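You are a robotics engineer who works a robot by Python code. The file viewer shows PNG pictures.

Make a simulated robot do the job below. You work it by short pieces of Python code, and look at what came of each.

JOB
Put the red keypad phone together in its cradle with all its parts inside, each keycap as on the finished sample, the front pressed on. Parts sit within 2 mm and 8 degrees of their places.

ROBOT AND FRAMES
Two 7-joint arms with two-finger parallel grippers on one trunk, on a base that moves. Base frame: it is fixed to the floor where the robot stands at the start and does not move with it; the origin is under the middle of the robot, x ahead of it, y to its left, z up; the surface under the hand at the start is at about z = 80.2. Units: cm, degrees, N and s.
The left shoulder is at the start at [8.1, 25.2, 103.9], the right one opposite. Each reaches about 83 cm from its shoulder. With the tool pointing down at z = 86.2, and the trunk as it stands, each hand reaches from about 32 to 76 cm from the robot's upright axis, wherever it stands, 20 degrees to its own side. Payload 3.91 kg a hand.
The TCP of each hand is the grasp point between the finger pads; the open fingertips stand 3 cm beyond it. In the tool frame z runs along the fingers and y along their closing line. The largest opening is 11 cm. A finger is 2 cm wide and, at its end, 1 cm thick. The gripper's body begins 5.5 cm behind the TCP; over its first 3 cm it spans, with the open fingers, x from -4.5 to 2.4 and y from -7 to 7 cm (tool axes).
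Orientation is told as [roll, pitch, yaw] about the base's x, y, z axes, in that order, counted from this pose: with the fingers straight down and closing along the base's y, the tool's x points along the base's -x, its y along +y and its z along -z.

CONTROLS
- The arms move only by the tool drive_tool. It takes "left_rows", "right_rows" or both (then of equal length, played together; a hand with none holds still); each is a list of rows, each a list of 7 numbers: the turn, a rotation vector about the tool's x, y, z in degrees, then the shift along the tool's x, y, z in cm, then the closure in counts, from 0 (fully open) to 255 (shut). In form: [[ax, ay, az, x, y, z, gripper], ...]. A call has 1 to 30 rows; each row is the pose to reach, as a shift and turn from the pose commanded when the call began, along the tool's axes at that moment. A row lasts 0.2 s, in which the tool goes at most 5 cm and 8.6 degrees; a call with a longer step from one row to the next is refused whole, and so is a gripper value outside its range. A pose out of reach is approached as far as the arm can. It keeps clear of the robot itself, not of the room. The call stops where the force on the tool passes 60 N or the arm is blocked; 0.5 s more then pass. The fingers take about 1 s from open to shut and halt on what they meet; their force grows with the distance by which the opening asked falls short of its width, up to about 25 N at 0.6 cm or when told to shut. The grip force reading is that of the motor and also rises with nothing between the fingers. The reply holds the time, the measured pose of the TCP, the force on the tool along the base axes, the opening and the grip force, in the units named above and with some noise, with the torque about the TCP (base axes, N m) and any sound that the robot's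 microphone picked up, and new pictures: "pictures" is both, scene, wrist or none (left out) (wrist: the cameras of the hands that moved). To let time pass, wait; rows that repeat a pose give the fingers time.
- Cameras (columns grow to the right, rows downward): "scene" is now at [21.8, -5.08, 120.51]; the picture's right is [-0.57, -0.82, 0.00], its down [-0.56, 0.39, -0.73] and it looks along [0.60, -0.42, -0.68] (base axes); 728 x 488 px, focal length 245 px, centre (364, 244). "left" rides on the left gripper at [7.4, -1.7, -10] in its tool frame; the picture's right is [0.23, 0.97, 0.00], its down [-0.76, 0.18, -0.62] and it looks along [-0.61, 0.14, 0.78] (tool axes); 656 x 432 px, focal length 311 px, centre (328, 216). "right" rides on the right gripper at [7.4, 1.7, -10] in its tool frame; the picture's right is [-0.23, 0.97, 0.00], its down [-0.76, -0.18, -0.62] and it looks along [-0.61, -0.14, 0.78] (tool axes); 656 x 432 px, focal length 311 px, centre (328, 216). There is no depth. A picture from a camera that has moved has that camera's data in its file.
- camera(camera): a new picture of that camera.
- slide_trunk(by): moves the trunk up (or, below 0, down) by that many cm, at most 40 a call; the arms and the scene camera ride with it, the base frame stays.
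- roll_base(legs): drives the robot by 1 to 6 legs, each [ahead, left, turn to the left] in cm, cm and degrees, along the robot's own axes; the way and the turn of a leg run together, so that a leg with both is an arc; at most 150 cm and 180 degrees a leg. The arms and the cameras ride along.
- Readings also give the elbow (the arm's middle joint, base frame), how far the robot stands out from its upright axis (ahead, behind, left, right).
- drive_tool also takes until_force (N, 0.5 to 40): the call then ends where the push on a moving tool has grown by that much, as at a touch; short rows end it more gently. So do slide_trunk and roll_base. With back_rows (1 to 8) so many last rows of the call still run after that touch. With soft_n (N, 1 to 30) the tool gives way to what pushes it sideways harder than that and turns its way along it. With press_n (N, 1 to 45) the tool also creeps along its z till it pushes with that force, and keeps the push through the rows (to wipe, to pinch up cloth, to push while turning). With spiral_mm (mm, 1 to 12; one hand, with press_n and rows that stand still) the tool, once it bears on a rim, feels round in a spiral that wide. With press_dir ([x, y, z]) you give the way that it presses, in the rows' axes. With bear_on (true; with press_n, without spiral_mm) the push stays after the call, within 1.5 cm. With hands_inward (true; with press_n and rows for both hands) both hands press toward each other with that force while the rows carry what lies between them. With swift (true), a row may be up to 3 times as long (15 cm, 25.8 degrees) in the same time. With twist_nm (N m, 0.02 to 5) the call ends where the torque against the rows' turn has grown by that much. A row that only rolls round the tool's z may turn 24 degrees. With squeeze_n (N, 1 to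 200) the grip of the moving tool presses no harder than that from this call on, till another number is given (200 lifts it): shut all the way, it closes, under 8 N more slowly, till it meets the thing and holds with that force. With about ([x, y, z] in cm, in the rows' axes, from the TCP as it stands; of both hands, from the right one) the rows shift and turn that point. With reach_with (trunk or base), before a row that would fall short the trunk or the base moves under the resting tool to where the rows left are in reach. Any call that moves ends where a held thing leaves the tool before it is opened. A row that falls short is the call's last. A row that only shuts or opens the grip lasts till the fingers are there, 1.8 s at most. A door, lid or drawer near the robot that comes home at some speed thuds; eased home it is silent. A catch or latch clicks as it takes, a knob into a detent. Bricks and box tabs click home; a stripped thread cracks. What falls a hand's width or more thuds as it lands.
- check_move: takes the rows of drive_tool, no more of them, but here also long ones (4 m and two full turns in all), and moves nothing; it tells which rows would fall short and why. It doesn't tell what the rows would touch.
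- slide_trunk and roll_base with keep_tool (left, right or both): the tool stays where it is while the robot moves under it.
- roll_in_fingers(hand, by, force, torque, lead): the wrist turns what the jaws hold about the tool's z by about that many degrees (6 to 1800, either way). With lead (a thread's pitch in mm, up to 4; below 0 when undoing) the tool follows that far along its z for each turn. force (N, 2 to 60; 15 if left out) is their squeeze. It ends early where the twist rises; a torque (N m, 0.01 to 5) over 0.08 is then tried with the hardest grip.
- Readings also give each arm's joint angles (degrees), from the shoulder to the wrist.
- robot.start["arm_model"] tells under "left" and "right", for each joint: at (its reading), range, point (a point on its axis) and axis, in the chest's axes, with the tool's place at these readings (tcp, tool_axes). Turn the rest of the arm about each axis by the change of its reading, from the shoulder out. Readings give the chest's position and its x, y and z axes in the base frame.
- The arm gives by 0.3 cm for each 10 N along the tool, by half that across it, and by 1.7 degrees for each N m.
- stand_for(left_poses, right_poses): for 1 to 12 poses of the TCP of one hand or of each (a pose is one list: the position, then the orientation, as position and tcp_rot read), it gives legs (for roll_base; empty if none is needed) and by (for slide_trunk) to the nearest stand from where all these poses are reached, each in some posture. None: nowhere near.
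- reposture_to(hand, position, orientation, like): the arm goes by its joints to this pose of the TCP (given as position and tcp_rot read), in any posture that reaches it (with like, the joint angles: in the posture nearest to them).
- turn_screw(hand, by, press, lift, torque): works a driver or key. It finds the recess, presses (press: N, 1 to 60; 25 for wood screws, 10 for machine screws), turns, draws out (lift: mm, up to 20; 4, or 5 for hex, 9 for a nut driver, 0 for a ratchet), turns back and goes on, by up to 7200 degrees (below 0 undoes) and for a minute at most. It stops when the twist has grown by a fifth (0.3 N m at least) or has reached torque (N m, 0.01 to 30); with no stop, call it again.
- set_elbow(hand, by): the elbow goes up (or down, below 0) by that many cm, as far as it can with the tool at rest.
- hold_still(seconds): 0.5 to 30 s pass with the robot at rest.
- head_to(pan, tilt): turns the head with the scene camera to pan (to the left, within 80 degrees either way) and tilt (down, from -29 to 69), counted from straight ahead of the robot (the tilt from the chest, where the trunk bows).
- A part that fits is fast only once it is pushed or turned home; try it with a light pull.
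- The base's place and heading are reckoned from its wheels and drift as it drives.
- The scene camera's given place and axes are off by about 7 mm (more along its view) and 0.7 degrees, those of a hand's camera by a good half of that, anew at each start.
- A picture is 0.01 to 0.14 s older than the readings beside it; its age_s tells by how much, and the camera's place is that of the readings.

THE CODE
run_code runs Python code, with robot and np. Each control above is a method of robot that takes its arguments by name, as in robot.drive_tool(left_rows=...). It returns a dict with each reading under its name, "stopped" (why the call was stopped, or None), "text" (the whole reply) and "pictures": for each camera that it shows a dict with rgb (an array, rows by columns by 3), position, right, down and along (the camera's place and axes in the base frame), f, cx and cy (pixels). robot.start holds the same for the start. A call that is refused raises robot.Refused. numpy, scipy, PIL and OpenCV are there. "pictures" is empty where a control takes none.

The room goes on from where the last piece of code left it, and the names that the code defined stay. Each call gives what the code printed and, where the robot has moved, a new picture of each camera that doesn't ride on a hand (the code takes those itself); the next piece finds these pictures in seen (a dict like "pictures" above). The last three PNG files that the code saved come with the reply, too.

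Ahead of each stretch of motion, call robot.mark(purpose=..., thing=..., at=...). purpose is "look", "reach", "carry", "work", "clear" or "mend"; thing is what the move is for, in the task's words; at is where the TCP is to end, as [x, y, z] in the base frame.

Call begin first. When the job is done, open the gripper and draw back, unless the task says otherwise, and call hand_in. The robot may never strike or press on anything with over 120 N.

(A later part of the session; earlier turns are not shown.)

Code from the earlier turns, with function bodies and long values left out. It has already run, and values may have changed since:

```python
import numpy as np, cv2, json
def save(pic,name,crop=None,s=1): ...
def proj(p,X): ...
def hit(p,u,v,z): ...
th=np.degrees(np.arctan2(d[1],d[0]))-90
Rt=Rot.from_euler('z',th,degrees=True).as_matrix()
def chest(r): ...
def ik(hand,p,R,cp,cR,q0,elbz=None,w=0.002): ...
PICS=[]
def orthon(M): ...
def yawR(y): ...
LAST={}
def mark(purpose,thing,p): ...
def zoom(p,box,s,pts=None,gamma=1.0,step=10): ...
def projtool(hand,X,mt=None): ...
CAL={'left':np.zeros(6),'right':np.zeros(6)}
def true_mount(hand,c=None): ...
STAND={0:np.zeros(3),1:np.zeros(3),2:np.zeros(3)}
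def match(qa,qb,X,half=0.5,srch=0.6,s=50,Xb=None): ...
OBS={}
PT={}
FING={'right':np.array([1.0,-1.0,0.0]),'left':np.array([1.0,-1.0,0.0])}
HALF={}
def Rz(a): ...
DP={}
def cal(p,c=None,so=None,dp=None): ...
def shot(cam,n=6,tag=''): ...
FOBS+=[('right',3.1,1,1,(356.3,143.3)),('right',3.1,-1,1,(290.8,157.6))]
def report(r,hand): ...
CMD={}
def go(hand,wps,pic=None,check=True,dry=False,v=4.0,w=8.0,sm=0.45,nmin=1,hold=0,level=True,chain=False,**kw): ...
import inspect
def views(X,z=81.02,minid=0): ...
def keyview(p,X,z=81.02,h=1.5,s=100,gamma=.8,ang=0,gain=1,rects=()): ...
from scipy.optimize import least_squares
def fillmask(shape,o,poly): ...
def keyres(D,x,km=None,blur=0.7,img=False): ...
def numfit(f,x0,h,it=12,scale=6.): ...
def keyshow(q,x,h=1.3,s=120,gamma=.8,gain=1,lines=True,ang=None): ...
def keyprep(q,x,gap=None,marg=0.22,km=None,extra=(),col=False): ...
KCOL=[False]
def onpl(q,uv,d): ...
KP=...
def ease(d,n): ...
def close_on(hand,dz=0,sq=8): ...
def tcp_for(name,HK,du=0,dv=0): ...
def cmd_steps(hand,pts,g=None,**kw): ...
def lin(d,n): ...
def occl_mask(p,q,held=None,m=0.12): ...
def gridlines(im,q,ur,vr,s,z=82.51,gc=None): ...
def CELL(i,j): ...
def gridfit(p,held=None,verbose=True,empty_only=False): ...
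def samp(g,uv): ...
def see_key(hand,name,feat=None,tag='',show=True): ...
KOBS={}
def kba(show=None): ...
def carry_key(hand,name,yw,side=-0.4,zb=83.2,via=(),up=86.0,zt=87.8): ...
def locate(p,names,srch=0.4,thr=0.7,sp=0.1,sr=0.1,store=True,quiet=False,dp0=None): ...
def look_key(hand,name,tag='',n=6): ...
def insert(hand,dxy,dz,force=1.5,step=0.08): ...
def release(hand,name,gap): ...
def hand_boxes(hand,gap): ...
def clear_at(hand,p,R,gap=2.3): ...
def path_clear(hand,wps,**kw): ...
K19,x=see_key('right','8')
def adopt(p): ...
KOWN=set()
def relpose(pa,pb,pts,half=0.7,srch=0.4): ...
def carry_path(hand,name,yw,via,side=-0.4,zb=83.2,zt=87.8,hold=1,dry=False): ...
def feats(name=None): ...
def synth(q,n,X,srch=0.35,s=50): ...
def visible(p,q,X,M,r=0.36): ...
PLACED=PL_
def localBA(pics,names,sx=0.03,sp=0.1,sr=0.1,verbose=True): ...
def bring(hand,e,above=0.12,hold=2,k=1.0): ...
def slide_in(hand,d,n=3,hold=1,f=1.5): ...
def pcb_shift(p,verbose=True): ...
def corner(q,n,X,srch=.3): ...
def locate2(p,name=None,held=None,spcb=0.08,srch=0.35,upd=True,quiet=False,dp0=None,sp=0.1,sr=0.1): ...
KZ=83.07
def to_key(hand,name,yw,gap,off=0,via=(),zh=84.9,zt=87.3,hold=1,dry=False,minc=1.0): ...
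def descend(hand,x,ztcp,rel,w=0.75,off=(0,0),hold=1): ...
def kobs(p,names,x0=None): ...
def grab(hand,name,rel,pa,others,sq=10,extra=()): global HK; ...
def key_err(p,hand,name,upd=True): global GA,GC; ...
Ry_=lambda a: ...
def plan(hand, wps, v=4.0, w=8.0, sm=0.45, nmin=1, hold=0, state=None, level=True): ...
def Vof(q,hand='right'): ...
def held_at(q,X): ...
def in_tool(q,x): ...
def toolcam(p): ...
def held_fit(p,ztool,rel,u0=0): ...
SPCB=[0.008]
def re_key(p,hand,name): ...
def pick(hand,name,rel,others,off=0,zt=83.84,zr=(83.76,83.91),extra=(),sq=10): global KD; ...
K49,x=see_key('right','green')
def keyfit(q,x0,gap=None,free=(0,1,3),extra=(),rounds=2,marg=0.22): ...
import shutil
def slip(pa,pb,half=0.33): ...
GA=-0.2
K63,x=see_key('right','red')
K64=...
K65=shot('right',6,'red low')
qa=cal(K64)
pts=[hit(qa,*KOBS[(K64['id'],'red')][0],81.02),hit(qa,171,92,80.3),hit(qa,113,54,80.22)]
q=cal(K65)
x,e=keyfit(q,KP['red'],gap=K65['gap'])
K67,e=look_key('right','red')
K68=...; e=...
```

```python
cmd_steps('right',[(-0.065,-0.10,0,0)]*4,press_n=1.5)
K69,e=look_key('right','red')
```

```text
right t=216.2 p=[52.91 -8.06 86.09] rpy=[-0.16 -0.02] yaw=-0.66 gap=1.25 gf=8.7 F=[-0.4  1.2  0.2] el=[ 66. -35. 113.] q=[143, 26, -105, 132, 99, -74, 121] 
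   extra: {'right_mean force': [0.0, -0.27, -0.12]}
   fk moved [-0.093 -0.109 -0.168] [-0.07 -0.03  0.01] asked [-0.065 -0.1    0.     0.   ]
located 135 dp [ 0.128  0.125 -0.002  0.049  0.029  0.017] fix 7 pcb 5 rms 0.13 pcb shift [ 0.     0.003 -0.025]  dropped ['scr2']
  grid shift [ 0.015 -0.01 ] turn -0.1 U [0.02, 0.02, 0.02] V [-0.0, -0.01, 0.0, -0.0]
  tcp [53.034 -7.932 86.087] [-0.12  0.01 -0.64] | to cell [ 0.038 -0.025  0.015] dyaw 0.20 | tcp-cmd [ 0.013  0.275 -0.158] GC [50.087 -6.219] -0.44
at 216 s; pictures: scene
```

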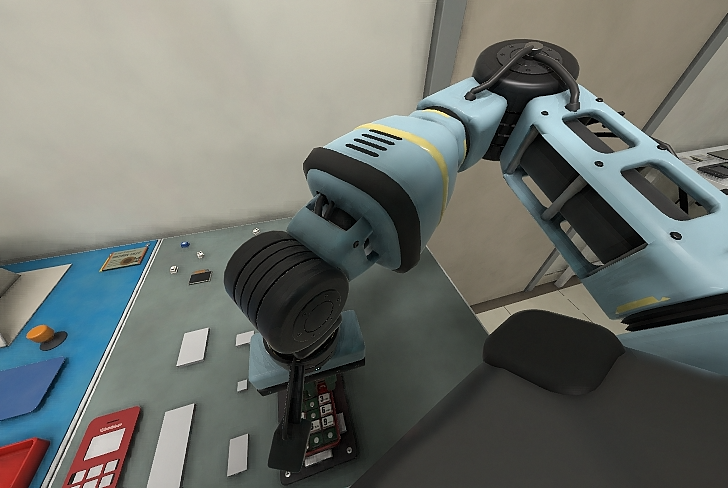

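```python
cmd_steps('right',[(0.025,-0.015,0,0)]*4,press_n=1.5)
K70,e=look_key('right','red');SLY=-0.1;slip(K68,K70,0.36)
save(np.hstack([zoom(K69,(290,110,370,210),8,gamma=.5),zoom(K70,(290,110,370,210),8,gamma=.5)]),'a.png')
```

```text
right t=217.2 p=[52.96 -8.06 85.9 ] rpy=[-0.13 -0.08] yaw=-0.71 gap=1.25 gf=8.5 F=[-0.   0.1  0.1] el=[ 66. -35. 113.] q=[143, 26, -105, 132, 99, -74, 122] 
   extra: {'right_mean force': [-0.07, 0.01, 0.04]}
   fk moved [ 0.051 -0.004 -0.186] [ 0.03 -0.06 -0.05] asked [ 0.025 -0.015  0.     0.   ]
located 136 dp [ 0.094  0.123 -0.042  0.022  0.102  0.075] fix 8 pcb 5 rms 0.20 pcb shift [ 0.001  0.004 -0.028]  dropped []
  grid shift [0.    0.005] turn -0.0 U [0.01, 0.0, 0.0] V [-0.0, 0.0, 0.01, 0.01]
  tcp [53.051 -7.937 85.861] [-0.11  0.03 -0.64] | to cell [ 0.022 -0.016  0.241] dyaw 0.20 | tcp-cmd [ 0.005  0.285 -0.384] GC [50.087 -6.215] -0.44
  slip in fingers [0.002 0.002 0.   ] 0.99
at 217 s; pictures: scene, a.png
```

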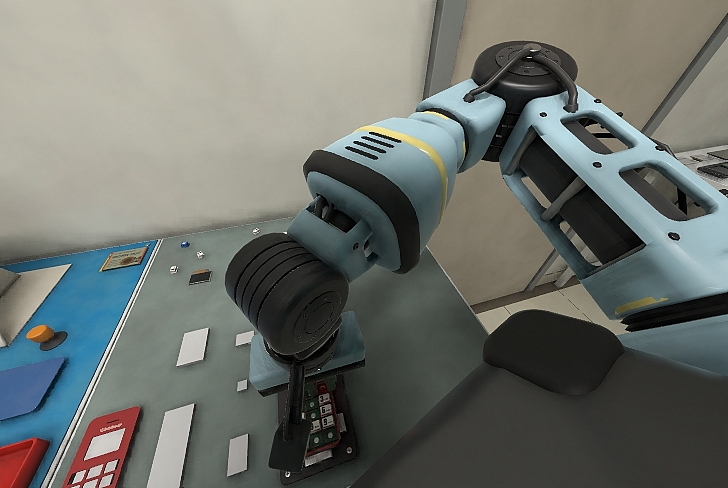

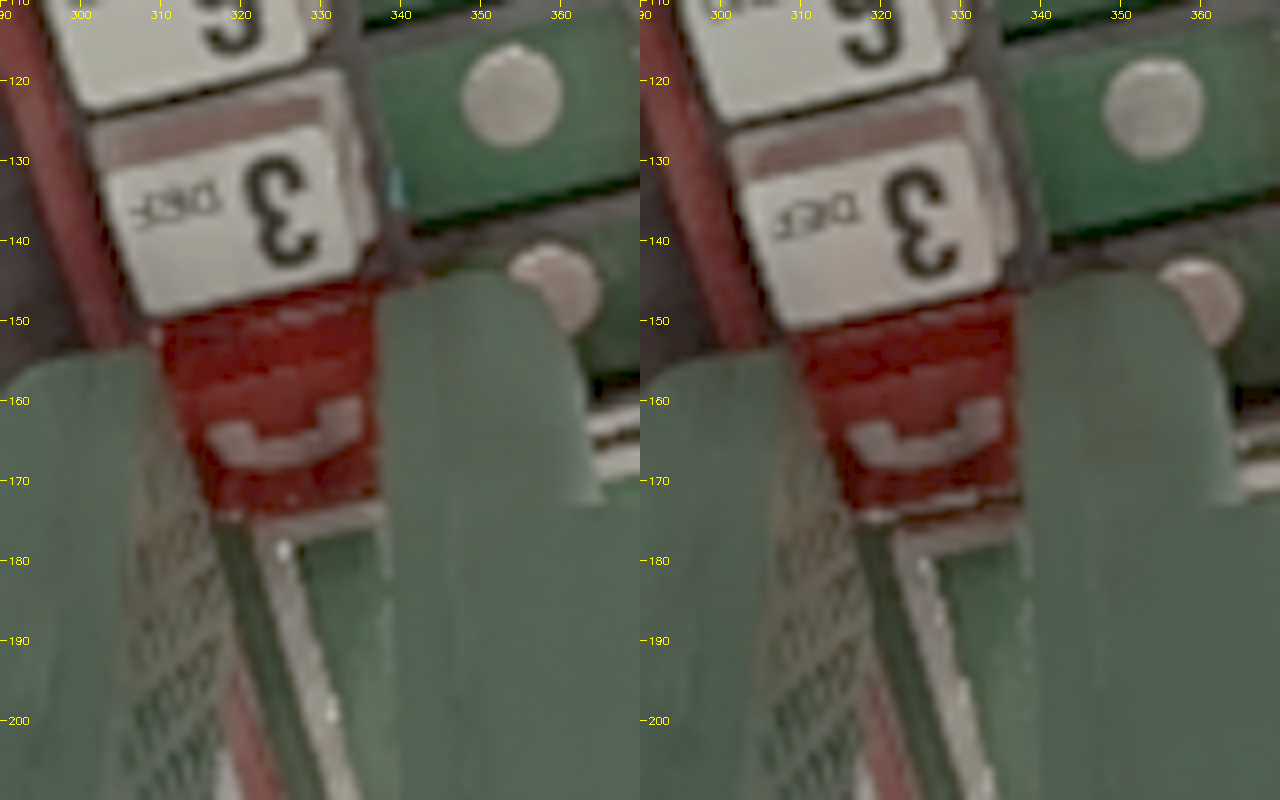

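```python
K71,d=release('right','red',1.9)
shutil.copy('a.png','c.png')
q2=cal(PICS[2]);q7=cal(PICS[7]);KCOL[0]=False
ims=[]
for q_,uv in((q2,(233,159.7)),(q2,(219.5,180)),(q2,(240,222.5)),(q2,(309,230)),(q2,(338.5,228.5)),(q7,(95.5,189))):
    X=hit(q_,*uv,81.02);ims.append(keyview(q_,X,h=1.5,s=80));print(X.round(1))
save(np.hstack(ims),'a.png')
print(views((81.2,-3.9)),views((88,14))[:4],views((84.7,18.6))[:4],views((92.8,18.7))[:4])
save(np.hstack([zoom(K19,(0,290,110,340),9),zoom(K49,(0,360,70,410),9)]),'b.png')
```

```text
right t=217.8 p=[52.96 -8.06 85.9 ] rpy=[-0.13 -0.08] yaw=-0.71 gap=1.87 gf=0.1 F=[0.1 0.7 0. ] el=[ 66. -35. 113.] q=[143, 26, -105, 132, 99, -74, 122] 
   extra: {'right_mean force': [-0.11, -0.14, -0.25]}
located 137 dp [ 0.086  0.124 -0.051  0.053  0.083  0.071] fix 8 pcb 6 rms 0.19 pcb shift [ 0.001  0.005 -0.027]  dropped []
  grid shift [0. 0.] turn -0.0 U [0.01, 0.0] V [-0.03, 0.01, 0.0, 0.01]
  placed [52.673 -8.024 83.07  -0.58 ] 12.6 off cell [-0.041 -0.068] tcp [53.044 -7.935 85.854] tcp-cmd [-0.003  0.286 -0.392]
[80.4 -3.4 81. ]
[85.1 -4.  81. ]
[91.9  2.2 81. ]
[87.  13.8 81. ]
[83.8 18.2 81. ]
[79.9 -3.1 81. ]
[(18.2, 108, [400.0, 225.0]), (18.2, 109, [400.0, 226.0]), (19.2, 107, [394.0, 216.0]), (19.8, 84, [270.0, 257.0]), (19.9, 83, [270.0, 253.0]), (20.4, 82, [270.0, 244.0]), (41.9, 1, [501.0, 154.0]), (51.7, 2, [228.0, 162.0]), (66.0, 7, [89.0, 192.0])] [(58.3, 2, [307.0, 234.0])] [(57.9, 2, [338.0, 232.0])] []
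at 218 s; pictures: scene, c.png, a.png, b.png
```

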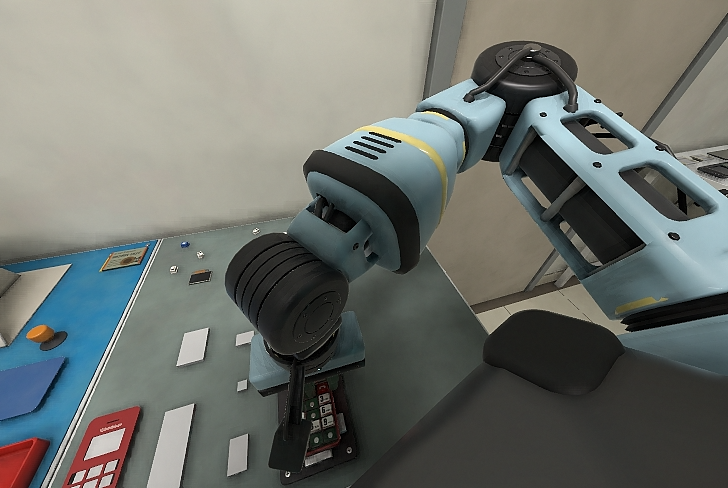

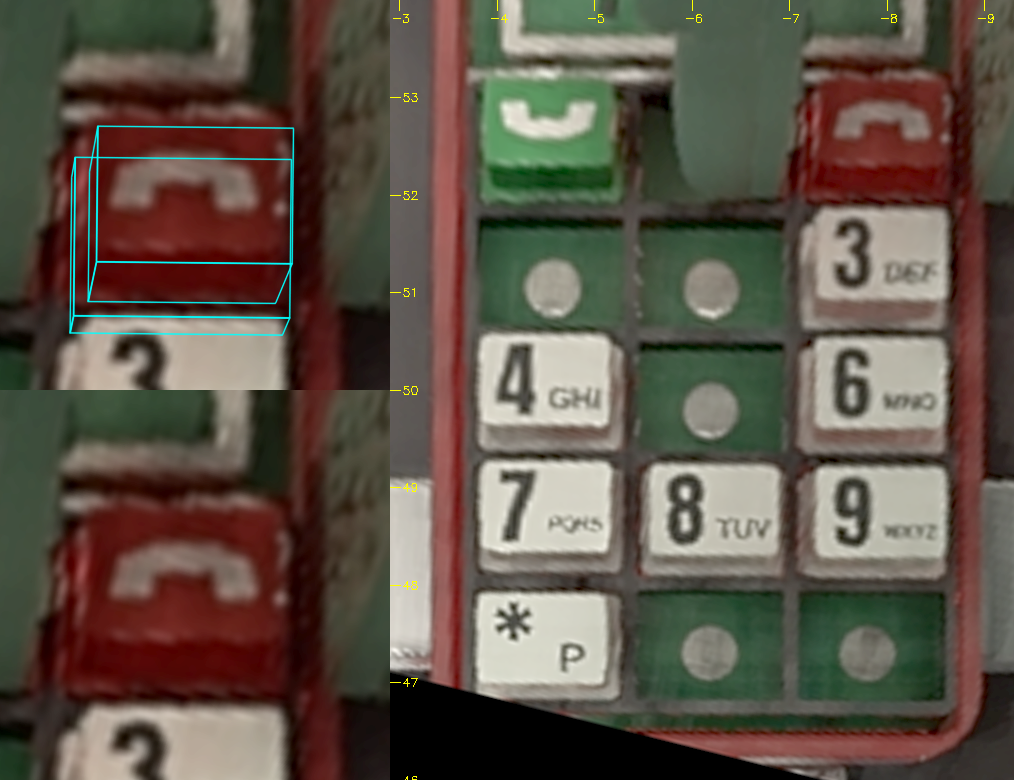

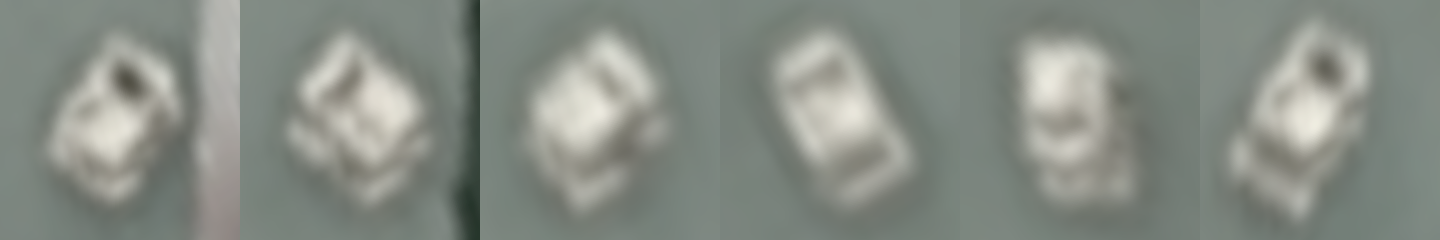

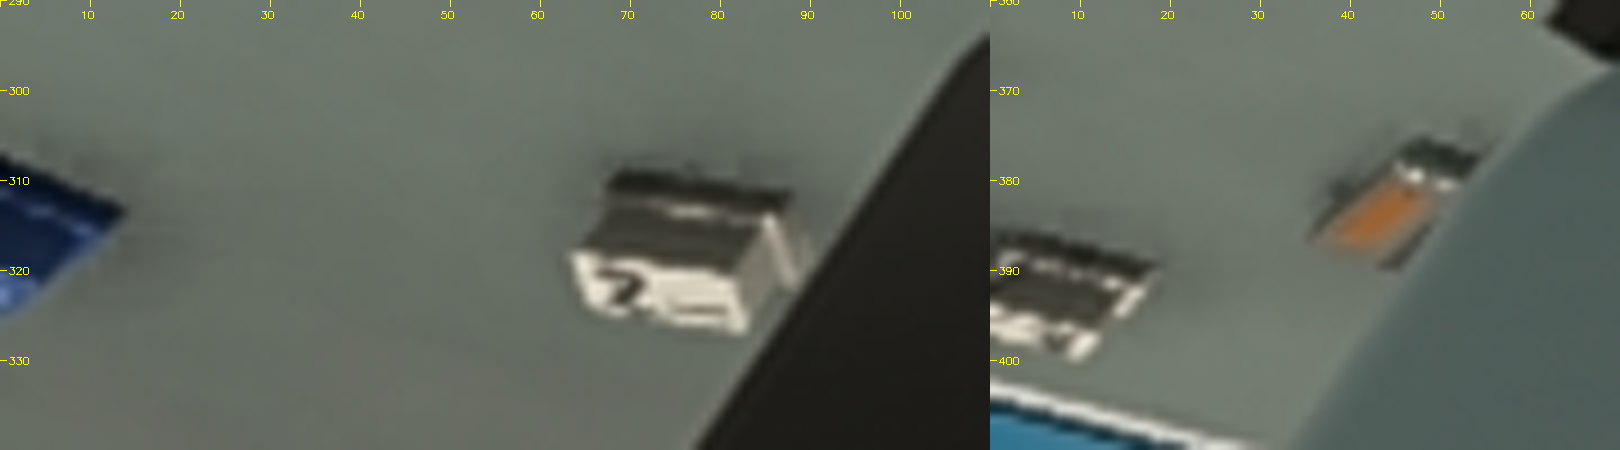

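```python
PLACED['red']=np.r_[CELL(0,2),KZ,GA]
print(STAND,CAL,FOBS if len(str(FOBS))<1500 else type(FOBS),robot.start['arm_model']['left'])
print(LAST['r']['robot x, y, heading'],LAST['r']['left_joint angles'],LAST['r']['stands out'])
```

```text
{0: array([-0.32493265,  0.21177088,  0.07123638]), 1: array([0., 0., 0.]), 2: array([ 0., -0., -0.])} {'left': array([ 0.,  0.,  0., -0., -0., -0.]), 'right': array([ 0.14333076,  0.23291135, -0.79720403,  0.02508756, -0.44898894, -0.09019423])} [('right', 11, 1, 1, (441.2, 125.4)), ('right', 11, 1, 0, (441.5, 161.5)), ('right', 11, -1, 1, (217.2, 172.8)), ('right', 11, -1, 0, (232.6, 202.8)), ('right', 6.57, 1, 1, (392.9, 135.7)), ('right', 6.57, -1, 1, (257.8, 164.3)), ('right', 6.57, -1, 0, (270.8, 195.5)), ('right', 5.6, 1, 1, (382.2, 137.9)), ('right', 5.6, -1, 1, (267.2, 162.3)), ('right', 5.6, -1, 0, (279.2, 193.0)), ('right', 3.1, 1, 1, (356.3, 143.3)), ('right', 3.1, -1, 1, (290.8, 157.6))] {'at': [148.84, 6.05, -69.36, 80.58, -66.64, 115.16, -95.5], 'range': [[-66.0, 170.0], [-23.0, 147.0], [-147.0, 147.0], [2.0, 144.0], [-164.0, 164.0], [-115.0, 115.0], [-172.0, 172.0]], 'point': [[2.0, 18.2, 0.0], [2.0, 25.2, 0.0], [7.14, 26.25, 8.5], [18.37, 25.92, 29.12], [18.42, 17.83, 35.46], [15.01, -0.99, 43.87], [18.06, -0.99, 39.29]], 'axis': [[0.0, -1.0, 0.0], [-0.8557, 0.0, 0.5174], [-0.5145, -0.1054, -0.851], [0.82, -0.3505, -0.4524], [0.163, 0.9008, -0.4025], [0.8288, 0.0964, 0.5512], [-0.5538, 0.0002, 0.8326]], 'slides': [False, False, False, False, False, False, False], 'tcp': [25.54, -0.99, 28.05], 'tool_axes': [[-0.8326, -0.0006, -0.5538], [-0.0004, 1.0, -0.0005], [0.5538, -0.0002, -0.8326]]}
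[12.32, -17.75, -4.4] [143.6, 69.8, -78.7, 113.7, -70.4, 114.0, -131.1] [46.9, 31.6, 62.5, 43.7]
at 218 s; pictures: none, as the robot has not moved
```

```python
r_=LAST['r'];cp,cR=chest(r_);cR=orthon(cR);cpT,cRT=Rt.T@cp,Rt.T@cR
bx=Rt.T@np.r_[r_['robot x, y, heading'][:2],0];hd=r_['robot x, y, heading'][2]-th if abs(th)>1 else None
print(bx,th,hd)
hd=r_['robot x, y, heading'][2]+22.653
def chest_at(u,v,h):
    Z=Rz(h-hd);return Z@(cpT-bx)+[u,v,0],Z@cRT
def try_stand(u,v,h,poses):
    c_,R_=chest_at(u,v,h);print('stand',u,v,h,'shoulders',(c_+R_@[2,25.2,0]).round(1),(c_+R_@[2,-25.2,0]).round(1))
    for hand,nm,P,yw,tl in poses:
        q0=np.array([132,30,-93,110,-95,87,0.]) if hand=='left' else np.array([132,30,-93,120,95,-87,0.])
        if hand=='left': q0=np.array(r_['left_joint angles']);q0[6]=0
        best=None
        for q7 in(-120,0,120):
            q0[6]=q7;q,e,el=ik(hand,P,yawR(yw)@Ry_(tl),c_,R_,q0,elbz=108)
            if best is None or e<best[1]-1e-3: best=(q,e,el)
        print('  %-5s %-8s yaw %4d'%(hand,nm,yw),best[0].round().astype(int).tolist(),'err %.2f'%best[1],best[2].round())
poses=[('left','phone',(50,-6,86),y,0) for y in(0,90,180,270)]+[('left','#',(81.7,-3.5,83.9),228,0),('left','1',(92.7,1.5,83.6),42,-20),('left','blue',(92,18.7,83.6),0,-15),('left','2',(88.5,14,83.9),30,0),('left','5',(85.2,18.4,83.9),100,0),('left','disp',(81,12.8,83.4),0,0),('left','front',(52.2,19.3,83.9),0,0),('left','front',(52.2,19.3,83.9),180,0),('left','phone2',(56,-6,86),0,0),('right','0',(47.55,-32,83.9),2,0),('right','phone',(47.4,-6.2,86),180,0)]
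try_stand(18,1.5,-18,poses)
```

```text
[ 18.20602211 -11.63553431   0.        ] -22.653291681987483 18.253291681987484
stand 18 1.5 -18 shoulders [ 33.3  23.  103.5] [ 17.7 -24.9 103.5]
  left  phone    yaw    0 [132, 18, -94, 128, -85, 84, -52] err 0.00 [ 66.  20. 108.]
  left  phone    yaw   90 [132, 18, -94, 128, -85, 84, 38] err 0.00 [ 66.  20. 108.]
  left  phone    yaw  180 [132, 18, -94, 128, -85, 84, 128] err 0.00 [ 66.  20. 108.]
  left  phone    yaw  270 [132, 18, -94, 128, -85, 84, -142] err 0.00 [ 66.  20. 108.]
  left  #        yaw  228 [134, 22, -108, 72, -77, 79, 113] err 0.00 [ 66.  23. 108.]
  left  1        yaw   42 [134, 14, -121, 51, -84, 76, -84] err 0.00 [ 66.  18. 108.]
  left  blue     yaw    0 [137, 48, -115, 77, -88, 67, -133] err 0.00 [ 63.  37. 108.]
  left  2        yaw   30 [136, 40, -113, 70, -76, 79, -106] err 0.00 [ 65.  33. 108.]
  left  5        yaw  100 [138, 50, -113, 82, -80, 79, -33] err 0.00 [ 62.  39. 108.]
  left  disp     yaw    0 [137, 48, -111, 92, -82, 79, -120] err 0.00 [ 63.  37. 108.]
  left  front    yaw    0 [150, 71, -121, 144, -81, 82, -93] err 4.58 [ 55.  48. 108.]
  left  front    yaw  180 [150, 71, -121, 144, -81, 82, 87] err 4.58 [ 55.  48. 108.]
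  left  phone2   yaw    0 [132, 23, -96, 121, -84, 84, -65] err 0.00 [ 66.  23. 108.]
  right 0        yaw    2 [139, 56, -108, 134, 92, -80, 56] err 0.00 [ 29. -56. 108.]
  right phone    yaw  180 [132, 8, -93, 125, 95, -84, -82] err 0.00 [ 49. -37. 108.]
at 218 s; pictures: none, as the robot has not moved
```

```python
try_stand(18,1.5,-18,[('right','front',(52.2,19.3,83.9),y,0) for y in(0,180)]+[('right','phone',(52.5,-6.2,86),0,0)])
def leg(a,b):
    d=(Rz(-a[2])@np.r_[np.array(b[:2])-a[:2],0])[:2];t=np.radians(b[2]-a[2]);V=np.array([[np.sin(t),-(1-np.cos(t))],[1-np.cos(t),np.sin(t)]])/t
    return [*np.linalg.solve(V,d).round(2).tolist(),round(b[2]-a[2],2)]
A=np.array([bx[0],bx[1],hd]);B=np.array([15.5,-5,0.]);C=np.array([18,1.5,-18.]);legs=[leg(A,B),leg(B,C)];print(legs)
c=CMD['right'][0];mark('clear','keycap red',(61.6,-21.7,91))
w=[(c[0],c[1],87.4,None,None,1.6),(57,-16,90,18,2.3),(61.6,-21.7,91,38,2.3)]
path_clear('right',w);go('right',w,chain=True)
robot.mark(purpose='reach',thing='keycaps and display on the left',at=(Rt@np.array([69.1,23.7,103.4])).round(1).tolist())
r=robot.roll_base(legs=legs);LAST['r']=r;print(r['stopped'],r['robot x, y, heading'],Rt.T@np.r_[r['robot x, y, heading'][:2],0],r['time_s'])
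CURSTAND=2
for h in('left','right'): report(r,h)
```

```text
stand 18 1.5 -18 shoulders [ 33.3  23.  103.5] [ 17.7 -24.9 103.5]
  right front    yaw    0 [127, -23, -93, 88, -88, 75, -87] err 5.53 [ 51. -19. 105.]
  right front    yaw  180 [127, -23, -93, 88, 92, -75, -87] err 5.53 [ 51. -19. 105.]
  right phone    yaw    0 [132, 8, -94, 115, 96, -84, 88] err 0.00 [ 49. -37. 108.]
[[-1.63, 7.01, np.float64(-18.25)], [1.46, 6.84, np.float64(-18.0)]]
rows 9 min clearance 8.93 fing-sample at row 4 [10.6, 10.4, 9.8, 9.1, 8.9, 8.9, 9.3, 9.8, 10.0]
right t=220.0 p=[ 61.77 -21.57  90.97] rpy=[0.16 0.1 ] yaw=37.77 gap=2.16 gf=0.0 F=[-0.1  0.1 -0.6] el=[ 60. -52. 111.] q=[145, 58, -101, 133, 103, -87, 54] 
None [17.34, -5.68, -42.5] [18.18993411  1.43676622  0.        ] 222.6
left t=222.6 p=[ 69.64  21.09 103.31] rpy=[-0.03 -0.  ] yaw=-20.10 gap=11.0 gf=0.1 F=[-0.5 -0.8  0. ] el=[ 57.  46. 109.] q=[143, 70, -79, 114, -71, 114, -131] 
right t=222.6 p=[ 45.97 -33.58  90.93] rpy=[0.1  0.14] yaw=-0.69 gap=2.16 gf=0.0 F=[-0.1 -0.6  0.1] el=[ 26. -57. 111.] q=[145, 58, -101, 133, 103, -87, 55]
at 223 s; pictures: scene
```

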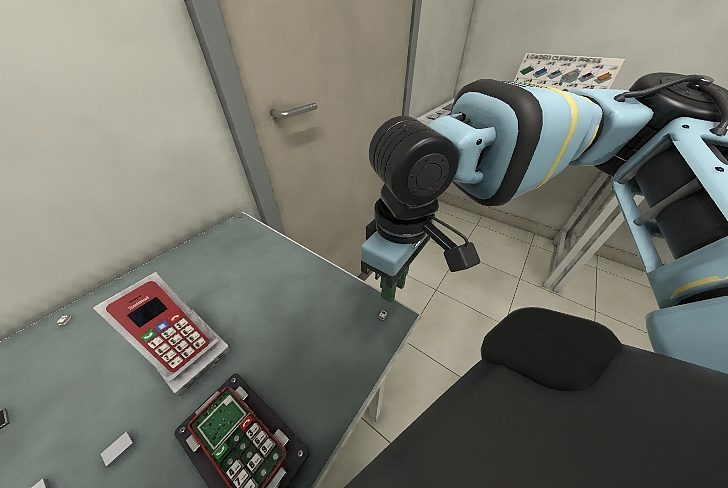

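```python
robot.mark(purpose='look',thing='keycaps and display on the left',at=(Rt@np.array([69.6,21.1,103.3])).round(1).tolist())
r=robot.head_to(pan=22,tilt=22);LAST['r']=r;print(r['head pan, tilt'],r['time_s'])
S2=shot('scene',4);L3=shot('left',8,'stand2');R60=shot('right',8,'stand2')
save(S2,'a.png',s=2);save(L3,'b.png',s=2);save(R60,'c.png',s=1.5)
```

```text
[21.9, 22.0] 224.2
at 224 s; pictures: scene, a.png, b.png, c.png
```

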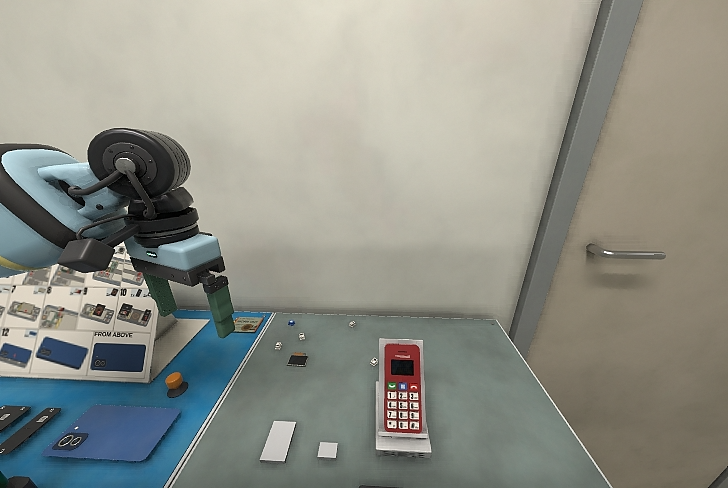

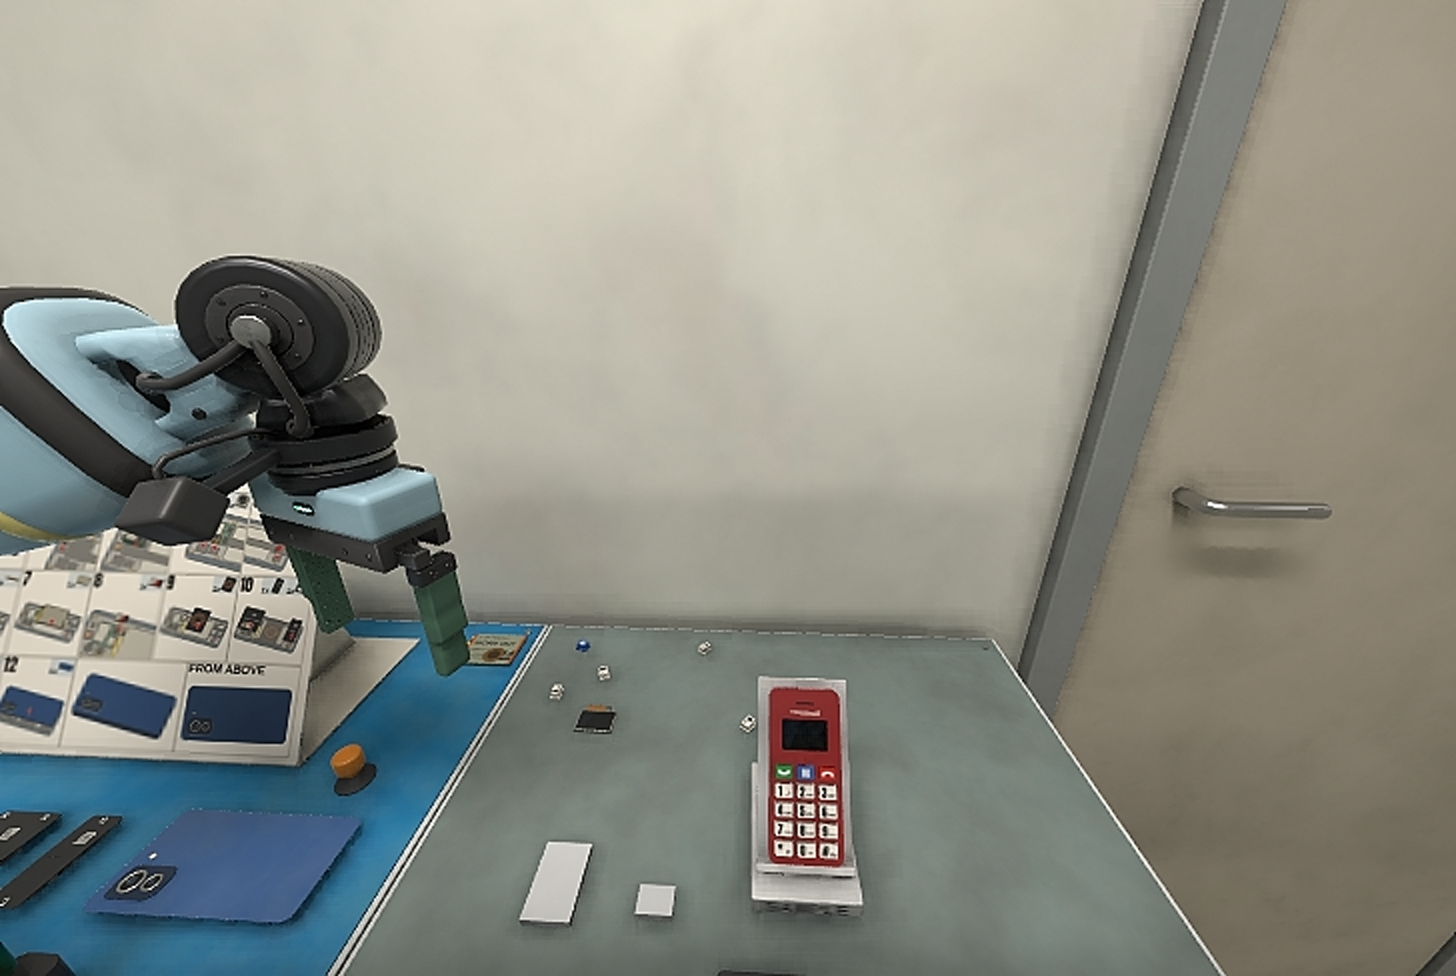

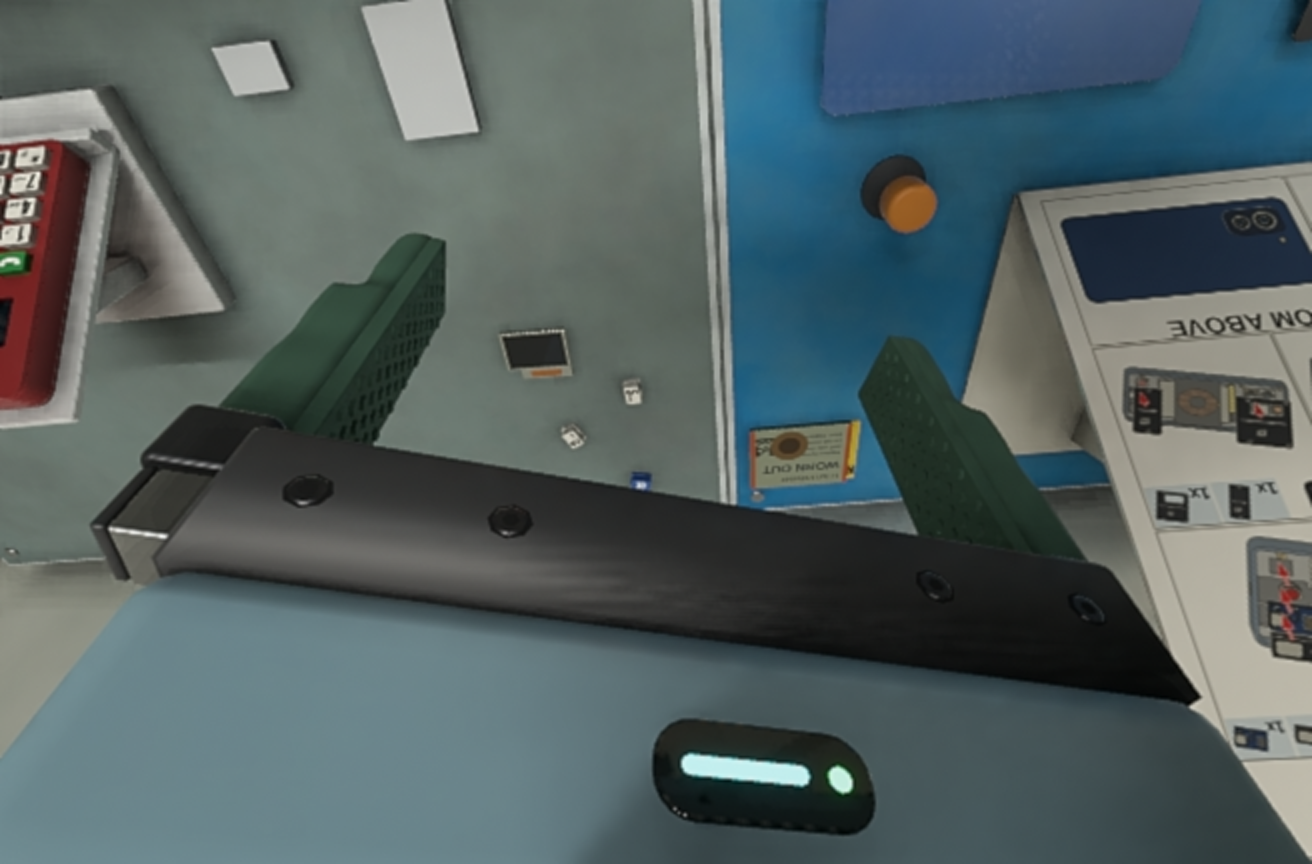

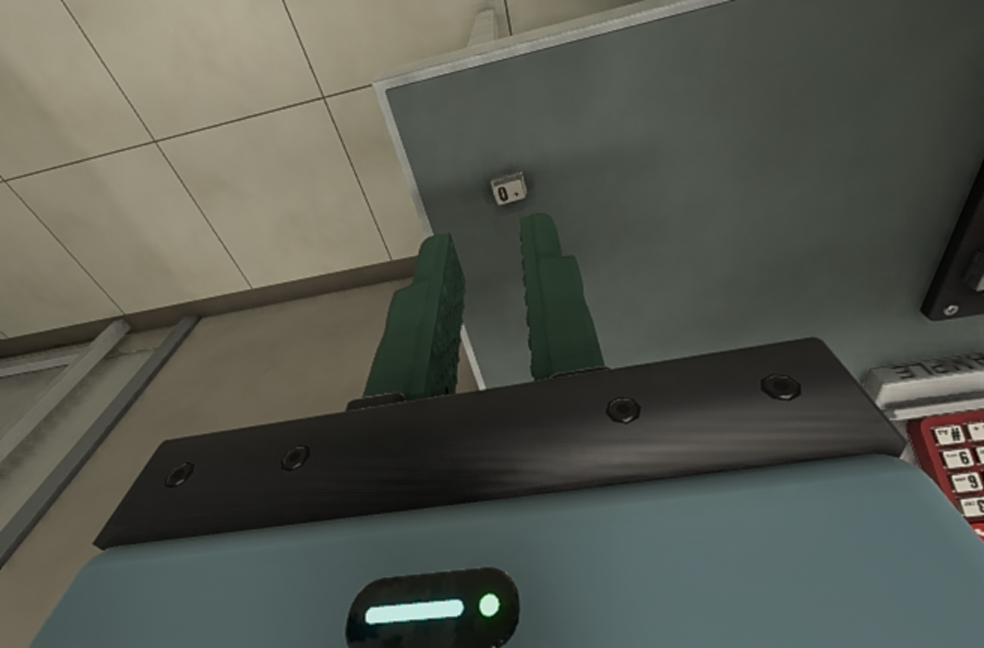

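```python
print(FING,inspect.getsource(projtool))
def fc(hand,gap,TM=None):
    F=FING['right'];TM=TM or true_mount(hand)
    return [projtool(hand,[F[0 if near else 1],sy*(gap/2+F[2]),3.0],TM) for sy in(1,-1) for near in(1,0)]
print(fc('left',11))
a=np.hstack([zoom(L3,(190,105,240,165),10,gamma=.7,step=5),zoom(L3,(420,160,470,220),10,gamma=.7,step=5)])
b=np.hstack([zoom(PICS[2],(190,105,240,165),10,gamma=.7,step=5),zoom(PICS[2],(420,160,470,220),10,gamma=.7,step=5)])
save(np.vstack([a,b]),'a.png')
save(np.hstack([zoom(PICS[1],(195,160,245,220),10,gamma=.7,step=5,pts=fc('right',11)),zoom(PICS[1],(430,112,480,172),10,gamma=.7,step=5,pts=fc('right',11))]),'b.png')
print({n:(PT[n].round(2).tolist(),sorted(OBS[n])) for n in OBS if any(PICS[i]['cam']=='left' for i in OBS[n])});print([(p['id'],p.get('stand')) for p in PICS if p['cam']=='left'])
print([n for n in OBS])
```

```text
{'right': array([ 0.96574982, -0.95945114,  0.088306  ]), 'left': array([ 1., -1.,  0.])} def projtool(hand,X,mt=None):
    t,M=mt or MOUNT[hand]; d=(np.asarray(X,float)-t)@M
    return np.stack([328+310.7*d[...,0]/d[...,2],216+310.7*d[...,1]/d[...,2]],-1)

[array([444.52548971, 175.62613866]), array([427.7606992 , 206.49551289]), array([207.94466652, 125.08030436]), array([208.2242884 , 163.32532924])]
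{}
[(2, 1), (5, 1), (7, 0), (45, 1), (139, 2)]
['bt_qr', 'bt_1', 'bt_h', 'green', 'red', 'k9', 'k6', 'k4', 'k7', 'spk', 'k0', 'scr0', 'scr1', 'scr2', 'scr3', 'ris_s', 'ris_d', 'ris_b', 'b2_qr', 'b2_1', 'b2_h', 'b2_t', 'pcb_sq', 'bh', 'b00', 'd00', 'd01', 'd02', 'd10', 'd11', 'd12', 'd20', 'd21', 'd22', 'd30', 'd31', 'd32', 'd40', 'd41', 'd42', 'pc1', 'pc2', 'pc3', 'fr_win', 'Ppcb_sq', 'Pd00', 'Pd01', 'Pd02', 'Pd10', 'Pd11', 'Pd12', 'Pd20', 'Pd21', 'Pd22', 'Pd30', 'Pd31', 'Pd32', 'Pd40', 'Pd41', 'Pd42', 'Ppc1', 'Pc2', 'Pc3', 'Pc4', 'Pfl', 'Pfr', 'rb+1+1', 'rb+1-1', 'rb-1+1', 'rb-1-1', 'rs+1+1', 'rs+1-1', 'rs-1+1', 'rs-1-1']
at 224 s; pictures: a.png, b.png
```

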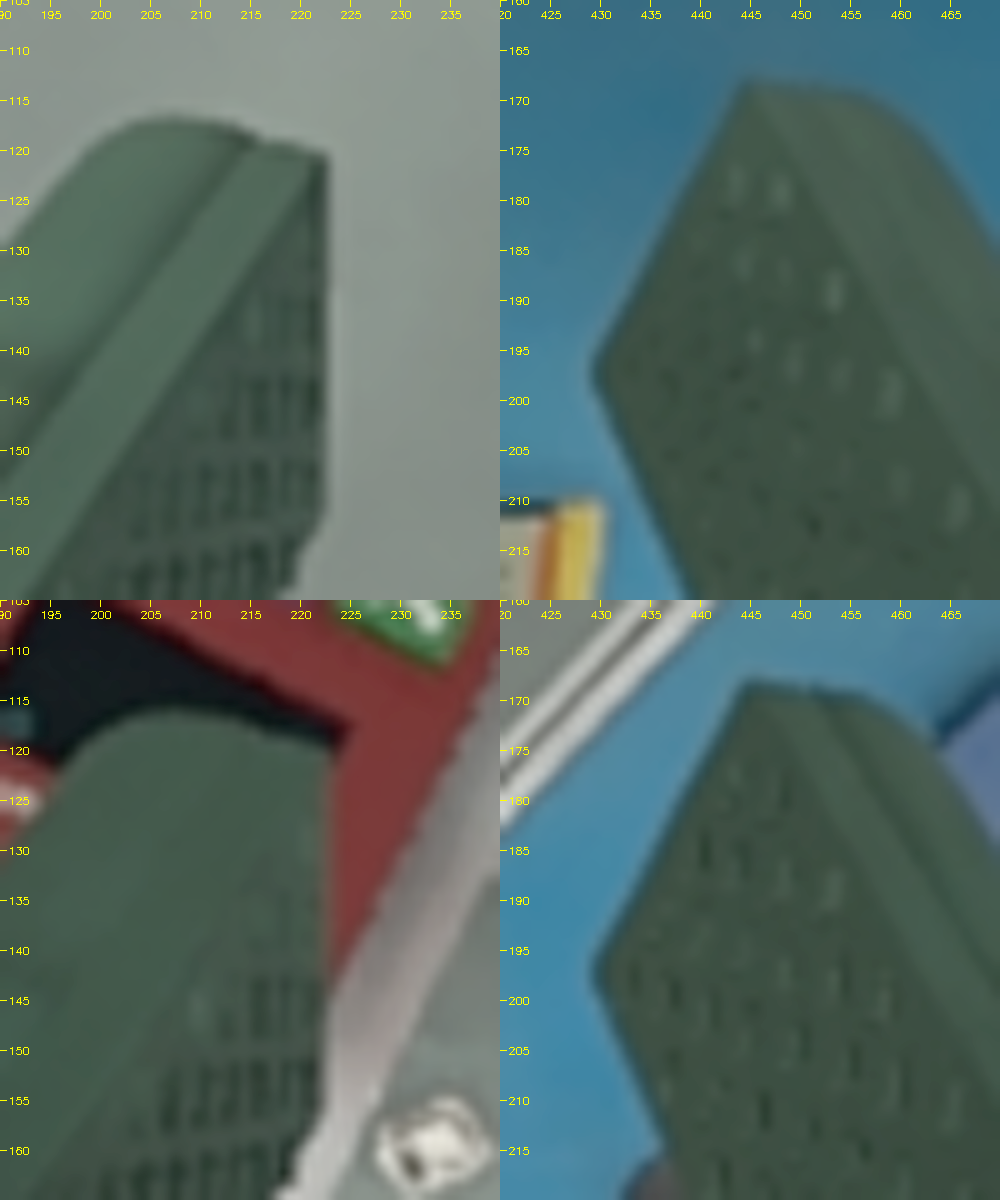

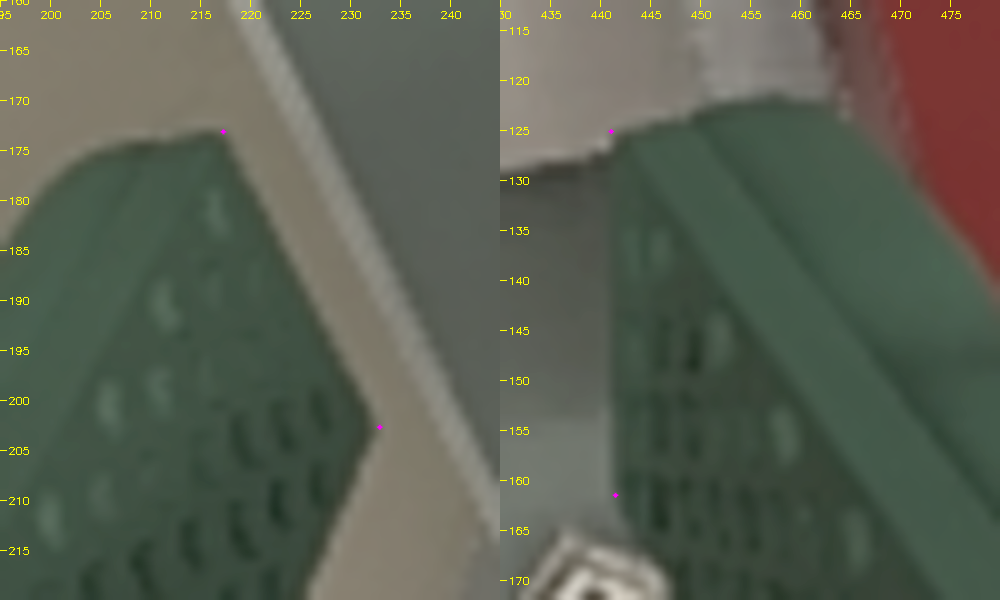

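```python
LF=[(11,-1,1,(222.9,120.3)),(11,-1,0,(222.8,156.5)),(11,1,1,(444.3,167.6)),(11,1,0,(428.8,197.3))]
LOBS=[]   # (picture, name or None, X, uv)
def calleft(verbose=True,freeX=()):
    pics=sorted({o[0] for o in LOBS});F=FING['right'];n=len(pics)
    def f(y,det=False):
        c=y[:6];so=y[6:9];TM=true_mount('left',c);r=[c/np.array([.35,.35,.7,.5,.5,.5]),so/1.]
        fe=[projtool('left',[F[0 if near else 1],sy*(gap/2+F[2]),3.0],TM)-uv for gap,sy,near,uv in LF]
        r+=[e/(.3 if o[2] else .7) for e,o in zip(fe,LF)];D={}
        for k,i in enumerate(pics):
            p=PICS[i];d=y[9+6*k:][:6];q=cal(p,c if p['cam']=='left' else None,so if p['stand']==2 else None,d);r+=[d/[.08,.08,.08,.09,.09,.09]]
            ob=[o for o in LOBS if o[0]==i];E=proj(q,np.array([o[2] for o in ob]))-np.array([o[3] for o in ob]);D[i]=[(o[1],e.round(1).tolist()) for o,e in zip(ob,E)];r.append(E.ravel()/(0.35 if i<140 else 0.2))
        return (D,fe) if det else np.concatenate(r)
    s=least_squares(f,np.r_[CAL['left'],STAND[2],np.zeros(6*n)],loss='soft_l1',f_scale=2);sd=np.sqrt(np.diag(np.linalg.inv(s.jac.T@s.jac)))
    CAL['left']=s.x[:6].copy();STAND[2]=s.x[6:9].copy()
    for k,i in enumerate(pics): DP[i]=s.x[9+6*k:][:6].copy()
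    print('L',s.x[:6].round(3),'sd',sd[:6].round(3),'stand',s.x[6:9].round(3),sd[6:9].round(3))
    if verbose:
        D,fe=f(s.x,True);print('fing',np.round(fe,1).tolist())
        for i in D: print(i,DP[i].round(2),D[i])
calleft()
def addL(p,n,srch=1.0,thr=.75,half=None):
    q=cal(p);X=PT[n];best=(0,None);uv=proj(q,X)
    if (X-q['position'])@q['along']<0 or not(5<uv[0]<650 and 5<uv[1]<300): return
    for i0 in sorted([i for i in OBS[n] if PICS[i]['cam']=='right' and i<=85],key=lambda i:np.linalg.norm(cal(PICS[i])['position']-q['position']))[:3]:
        qa=cal(PICS[i0]);Y,c=match(qa,q,hit(qa,*OBS[n][i0],X[2]),half or max(HALF.get(n,.45),.8),srch,Xb=X)
        if c>best[0]: best=(c,Y)
    if best[0]>thr: LOBS.append((p['id'],n,X.copy(),proj(q,best[1])));print(p['id'],n,round(best[0],2),(best[1]-X)[:2].round(2),end='; ')
for p in(PICS[2],PICS[7],L3):
    for n in['ris_s','ris_d','ris_b','scr2','scr3','scr1']+(['k4','k7','spk','pcb_sq','fr_win','k9'] if p is not L3 else []): addL(p,n,half=1.3 if n in('ris_d','spk') else 2.4 if n in('ris_b','fr_win') else None)
print();calleft()
```

```text
L [-0.268  0.461 -0.961 -0.216 -0.264  0.118] sd [0.143 0.128 0.039 0.468 0.453 0.149] stand [0. 0. 0.] [1. 1. 1.]
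fing [[0.1, 0.0], [-0.5, 0.0], [0.0, 0.0], [-0.2, 0.0]]
2 ris_s 0.99 [-0.07 -0.15]; 2 ris_d 0.99 [-0.05 -0.16]; 2 scr2 0.95 [-0.06 -0.15]; 2 k4 0.95 [-0.04 -0.22]; 2 k7 0.9 [-0.06 -0.25]; 2 spk 0.89 [-0.04 -0.2 ]; 2 pcb_sq 0.99 [-0.06 -0.14]; 2 fr_win 0.99 [-0.02 -0.19]; 7 ris_s 0.98 [-0.05 -0.29]; 7 ris_b 0.98 [-0.07 -0.3 ]; 7 scr2 0.94 [-0.   -0.32]; 7 scr3 0.84 [-0.1  -0.23]; 7 k4 0.94 [ 0.12 -0.42]; 7 pcb_sq 0.99 [-0.06 -0.23]; 7 fr_win 0.98 [-0.06 -0.25]; 
L [-0.354  0.393 -0.957 -0.449  0.005  0.179] sd [0.031 0.036 0.027 0.123 0.093 0.067] stand [ 0.  0. -0.] [1. 1. 1.]
fing [[0.0, 0.0], [-0.6, 0.0], [0.1, -0.0], [-0.2, -0.1]]
2 [ 0.02 -0.01 -0.02 -0.01 -0.    0.01] [('ris_s', [-0.0, 0.1]), ('ris_d', [-0.0, -0.0]), ('scr2', [-0.0, -0.1]), ('k4', [-0.0, -0.1]), ('k7', [0.0, 0.1]), ('spk', [0.1, -0.1]), ('pcb_sq', [-0.2, 0.0]), ('fr_win', [0.1, 0.0])]
7 [ 0.03  0.04  0.    0.02  0.   -0.02] [('ris_s', [0.1, 0.1]), ('ris_b', [0.3, 0.4]), ('scr2', [0.2, -0.1]), ('scr3', [-1.0, 0.1]), ('k4', [0.2, -0.3]), ('pcb_sq', [-0.2, -0.1]), ('fr_win', [-0.0, -0.1])]
at 224 s; pictures: none, as the robot has not moved
```

```python
print(hit(cal(L3),125.5,33.7,80.85)-PT['ris_d'],hit(cal(R60),633.3,206.7,81.08)-PT['scr3'],hit(cal(R60),339.5,128,81.02)-PT['k0'],PT['k0'])
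```

```text
[ 0.22091538 -0.88205851  0.00256586] [-0.15388611 -1.07296291 -0.03289709] [-0.46175302 -0.84837424 -0.01462838] [ 47.55476282 -32.05547357  81.03462838]
at 224 s; pictures: none, as the robot has not moved
```

```python
STAND[2]=np.array([0.2,0.95,0.55])
for p in(L3,R60):
    for n in['ris_d','scr3','k0']: addL(p,n,half=1.3 if n in('ris_d',) else None,thr=.7)
# sample keys and base corner as further landmarks
print();calleft()
q=cal(L3);KCOL[0]=False;ims=[]
for n,uv,ps in(('2',(286,218.5),(300,120)),('5',(316,197.5),(100,280)),('blue',(320,242),(0,90,45,135))):
    X=hit(q,*uv,81.02);ims.append(keyview(q,X,h=1.5,s=100));print(n,X.round(2))
X=hit(q,268,177,80.5);ims.append(keyview(q,X,z=80.5,h=3,s=50));print(X)
save(np.hstack(ims),'a.png')
x,e=keyfit(cal(R60),np.array([47.55,-32.05,81.02,182]),gap=R60['gap']);print('0',x,e);KP['0']=x
save(zoom(S2,(260,305,400,380),9),'b.png')
```

```text
139 ris_d 0.97 [0.31 0.15]; 140 scr3 0.94 [ 0.08 -0.02]; 140 k0 0.92 [-0.1   0.18]; 
L [-0.347  0.396 -0.959 -0.442 -0.019  0.167] sd [0.03  0.035 0.027 0.118 0.09  0.065] stand [-0.008  0.778  1.119] [0.069 0.071 0.097]
fing [[0.0, 0.0], [-0.5, 0.0], [0.1, -0.0], [-0.2, -0.1]]
2 [ 0.02 -0.   -0.02  0.   -0.    0.01] [('ris_s', [-0.0, 0.1]), ('ris_d', [-0.0, -0.0]), ('scr2', [-0.0, -0.1]), ('k4', [-0.0, -0.1]), ('k7', [0.1, 0.1]), ('spk', [0.1, -0.1]), ('pcb_sq', [-0.2, 0.0]), ('fr_win', [0.1, 0.0])]
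7 [ 0.03  0.05 -0.    0.04  0.01 -0.02] [('ris_s', [0.1, 0.1]), ('ris_b', [0.3, 0.3]), ('scr2', [0.2, -0.1]), ('scr3', [-1.0, 0.0]), ('k4', [0.2, -0.3]), ('pcb_sq', [-0.2, -0.1]), ('fr_win', [-0.0, -0.1])]
139 [-0.01 -0.04  0.02 -0.03  0.01 -0.  ] [('ris_d', [-0.1, 0.0])]
140 [ 0.01  0.04  0.05  0.03 -0.02  0.01] [('scr3', [0.0, 0.0]), ('k0', [0.0, 0.0])]
2 [88.16 14.14 81.02]
5 [85.03 18.74 81.02]
blue [93.13 18.3  81.02]
[81.59041013 13.02005442 80.5       ]
0 [ 47.66238531 -32.19736689  81.02       183.87434104] 6.072656124690946
at 224 s; pictures: a.png, b.png
```

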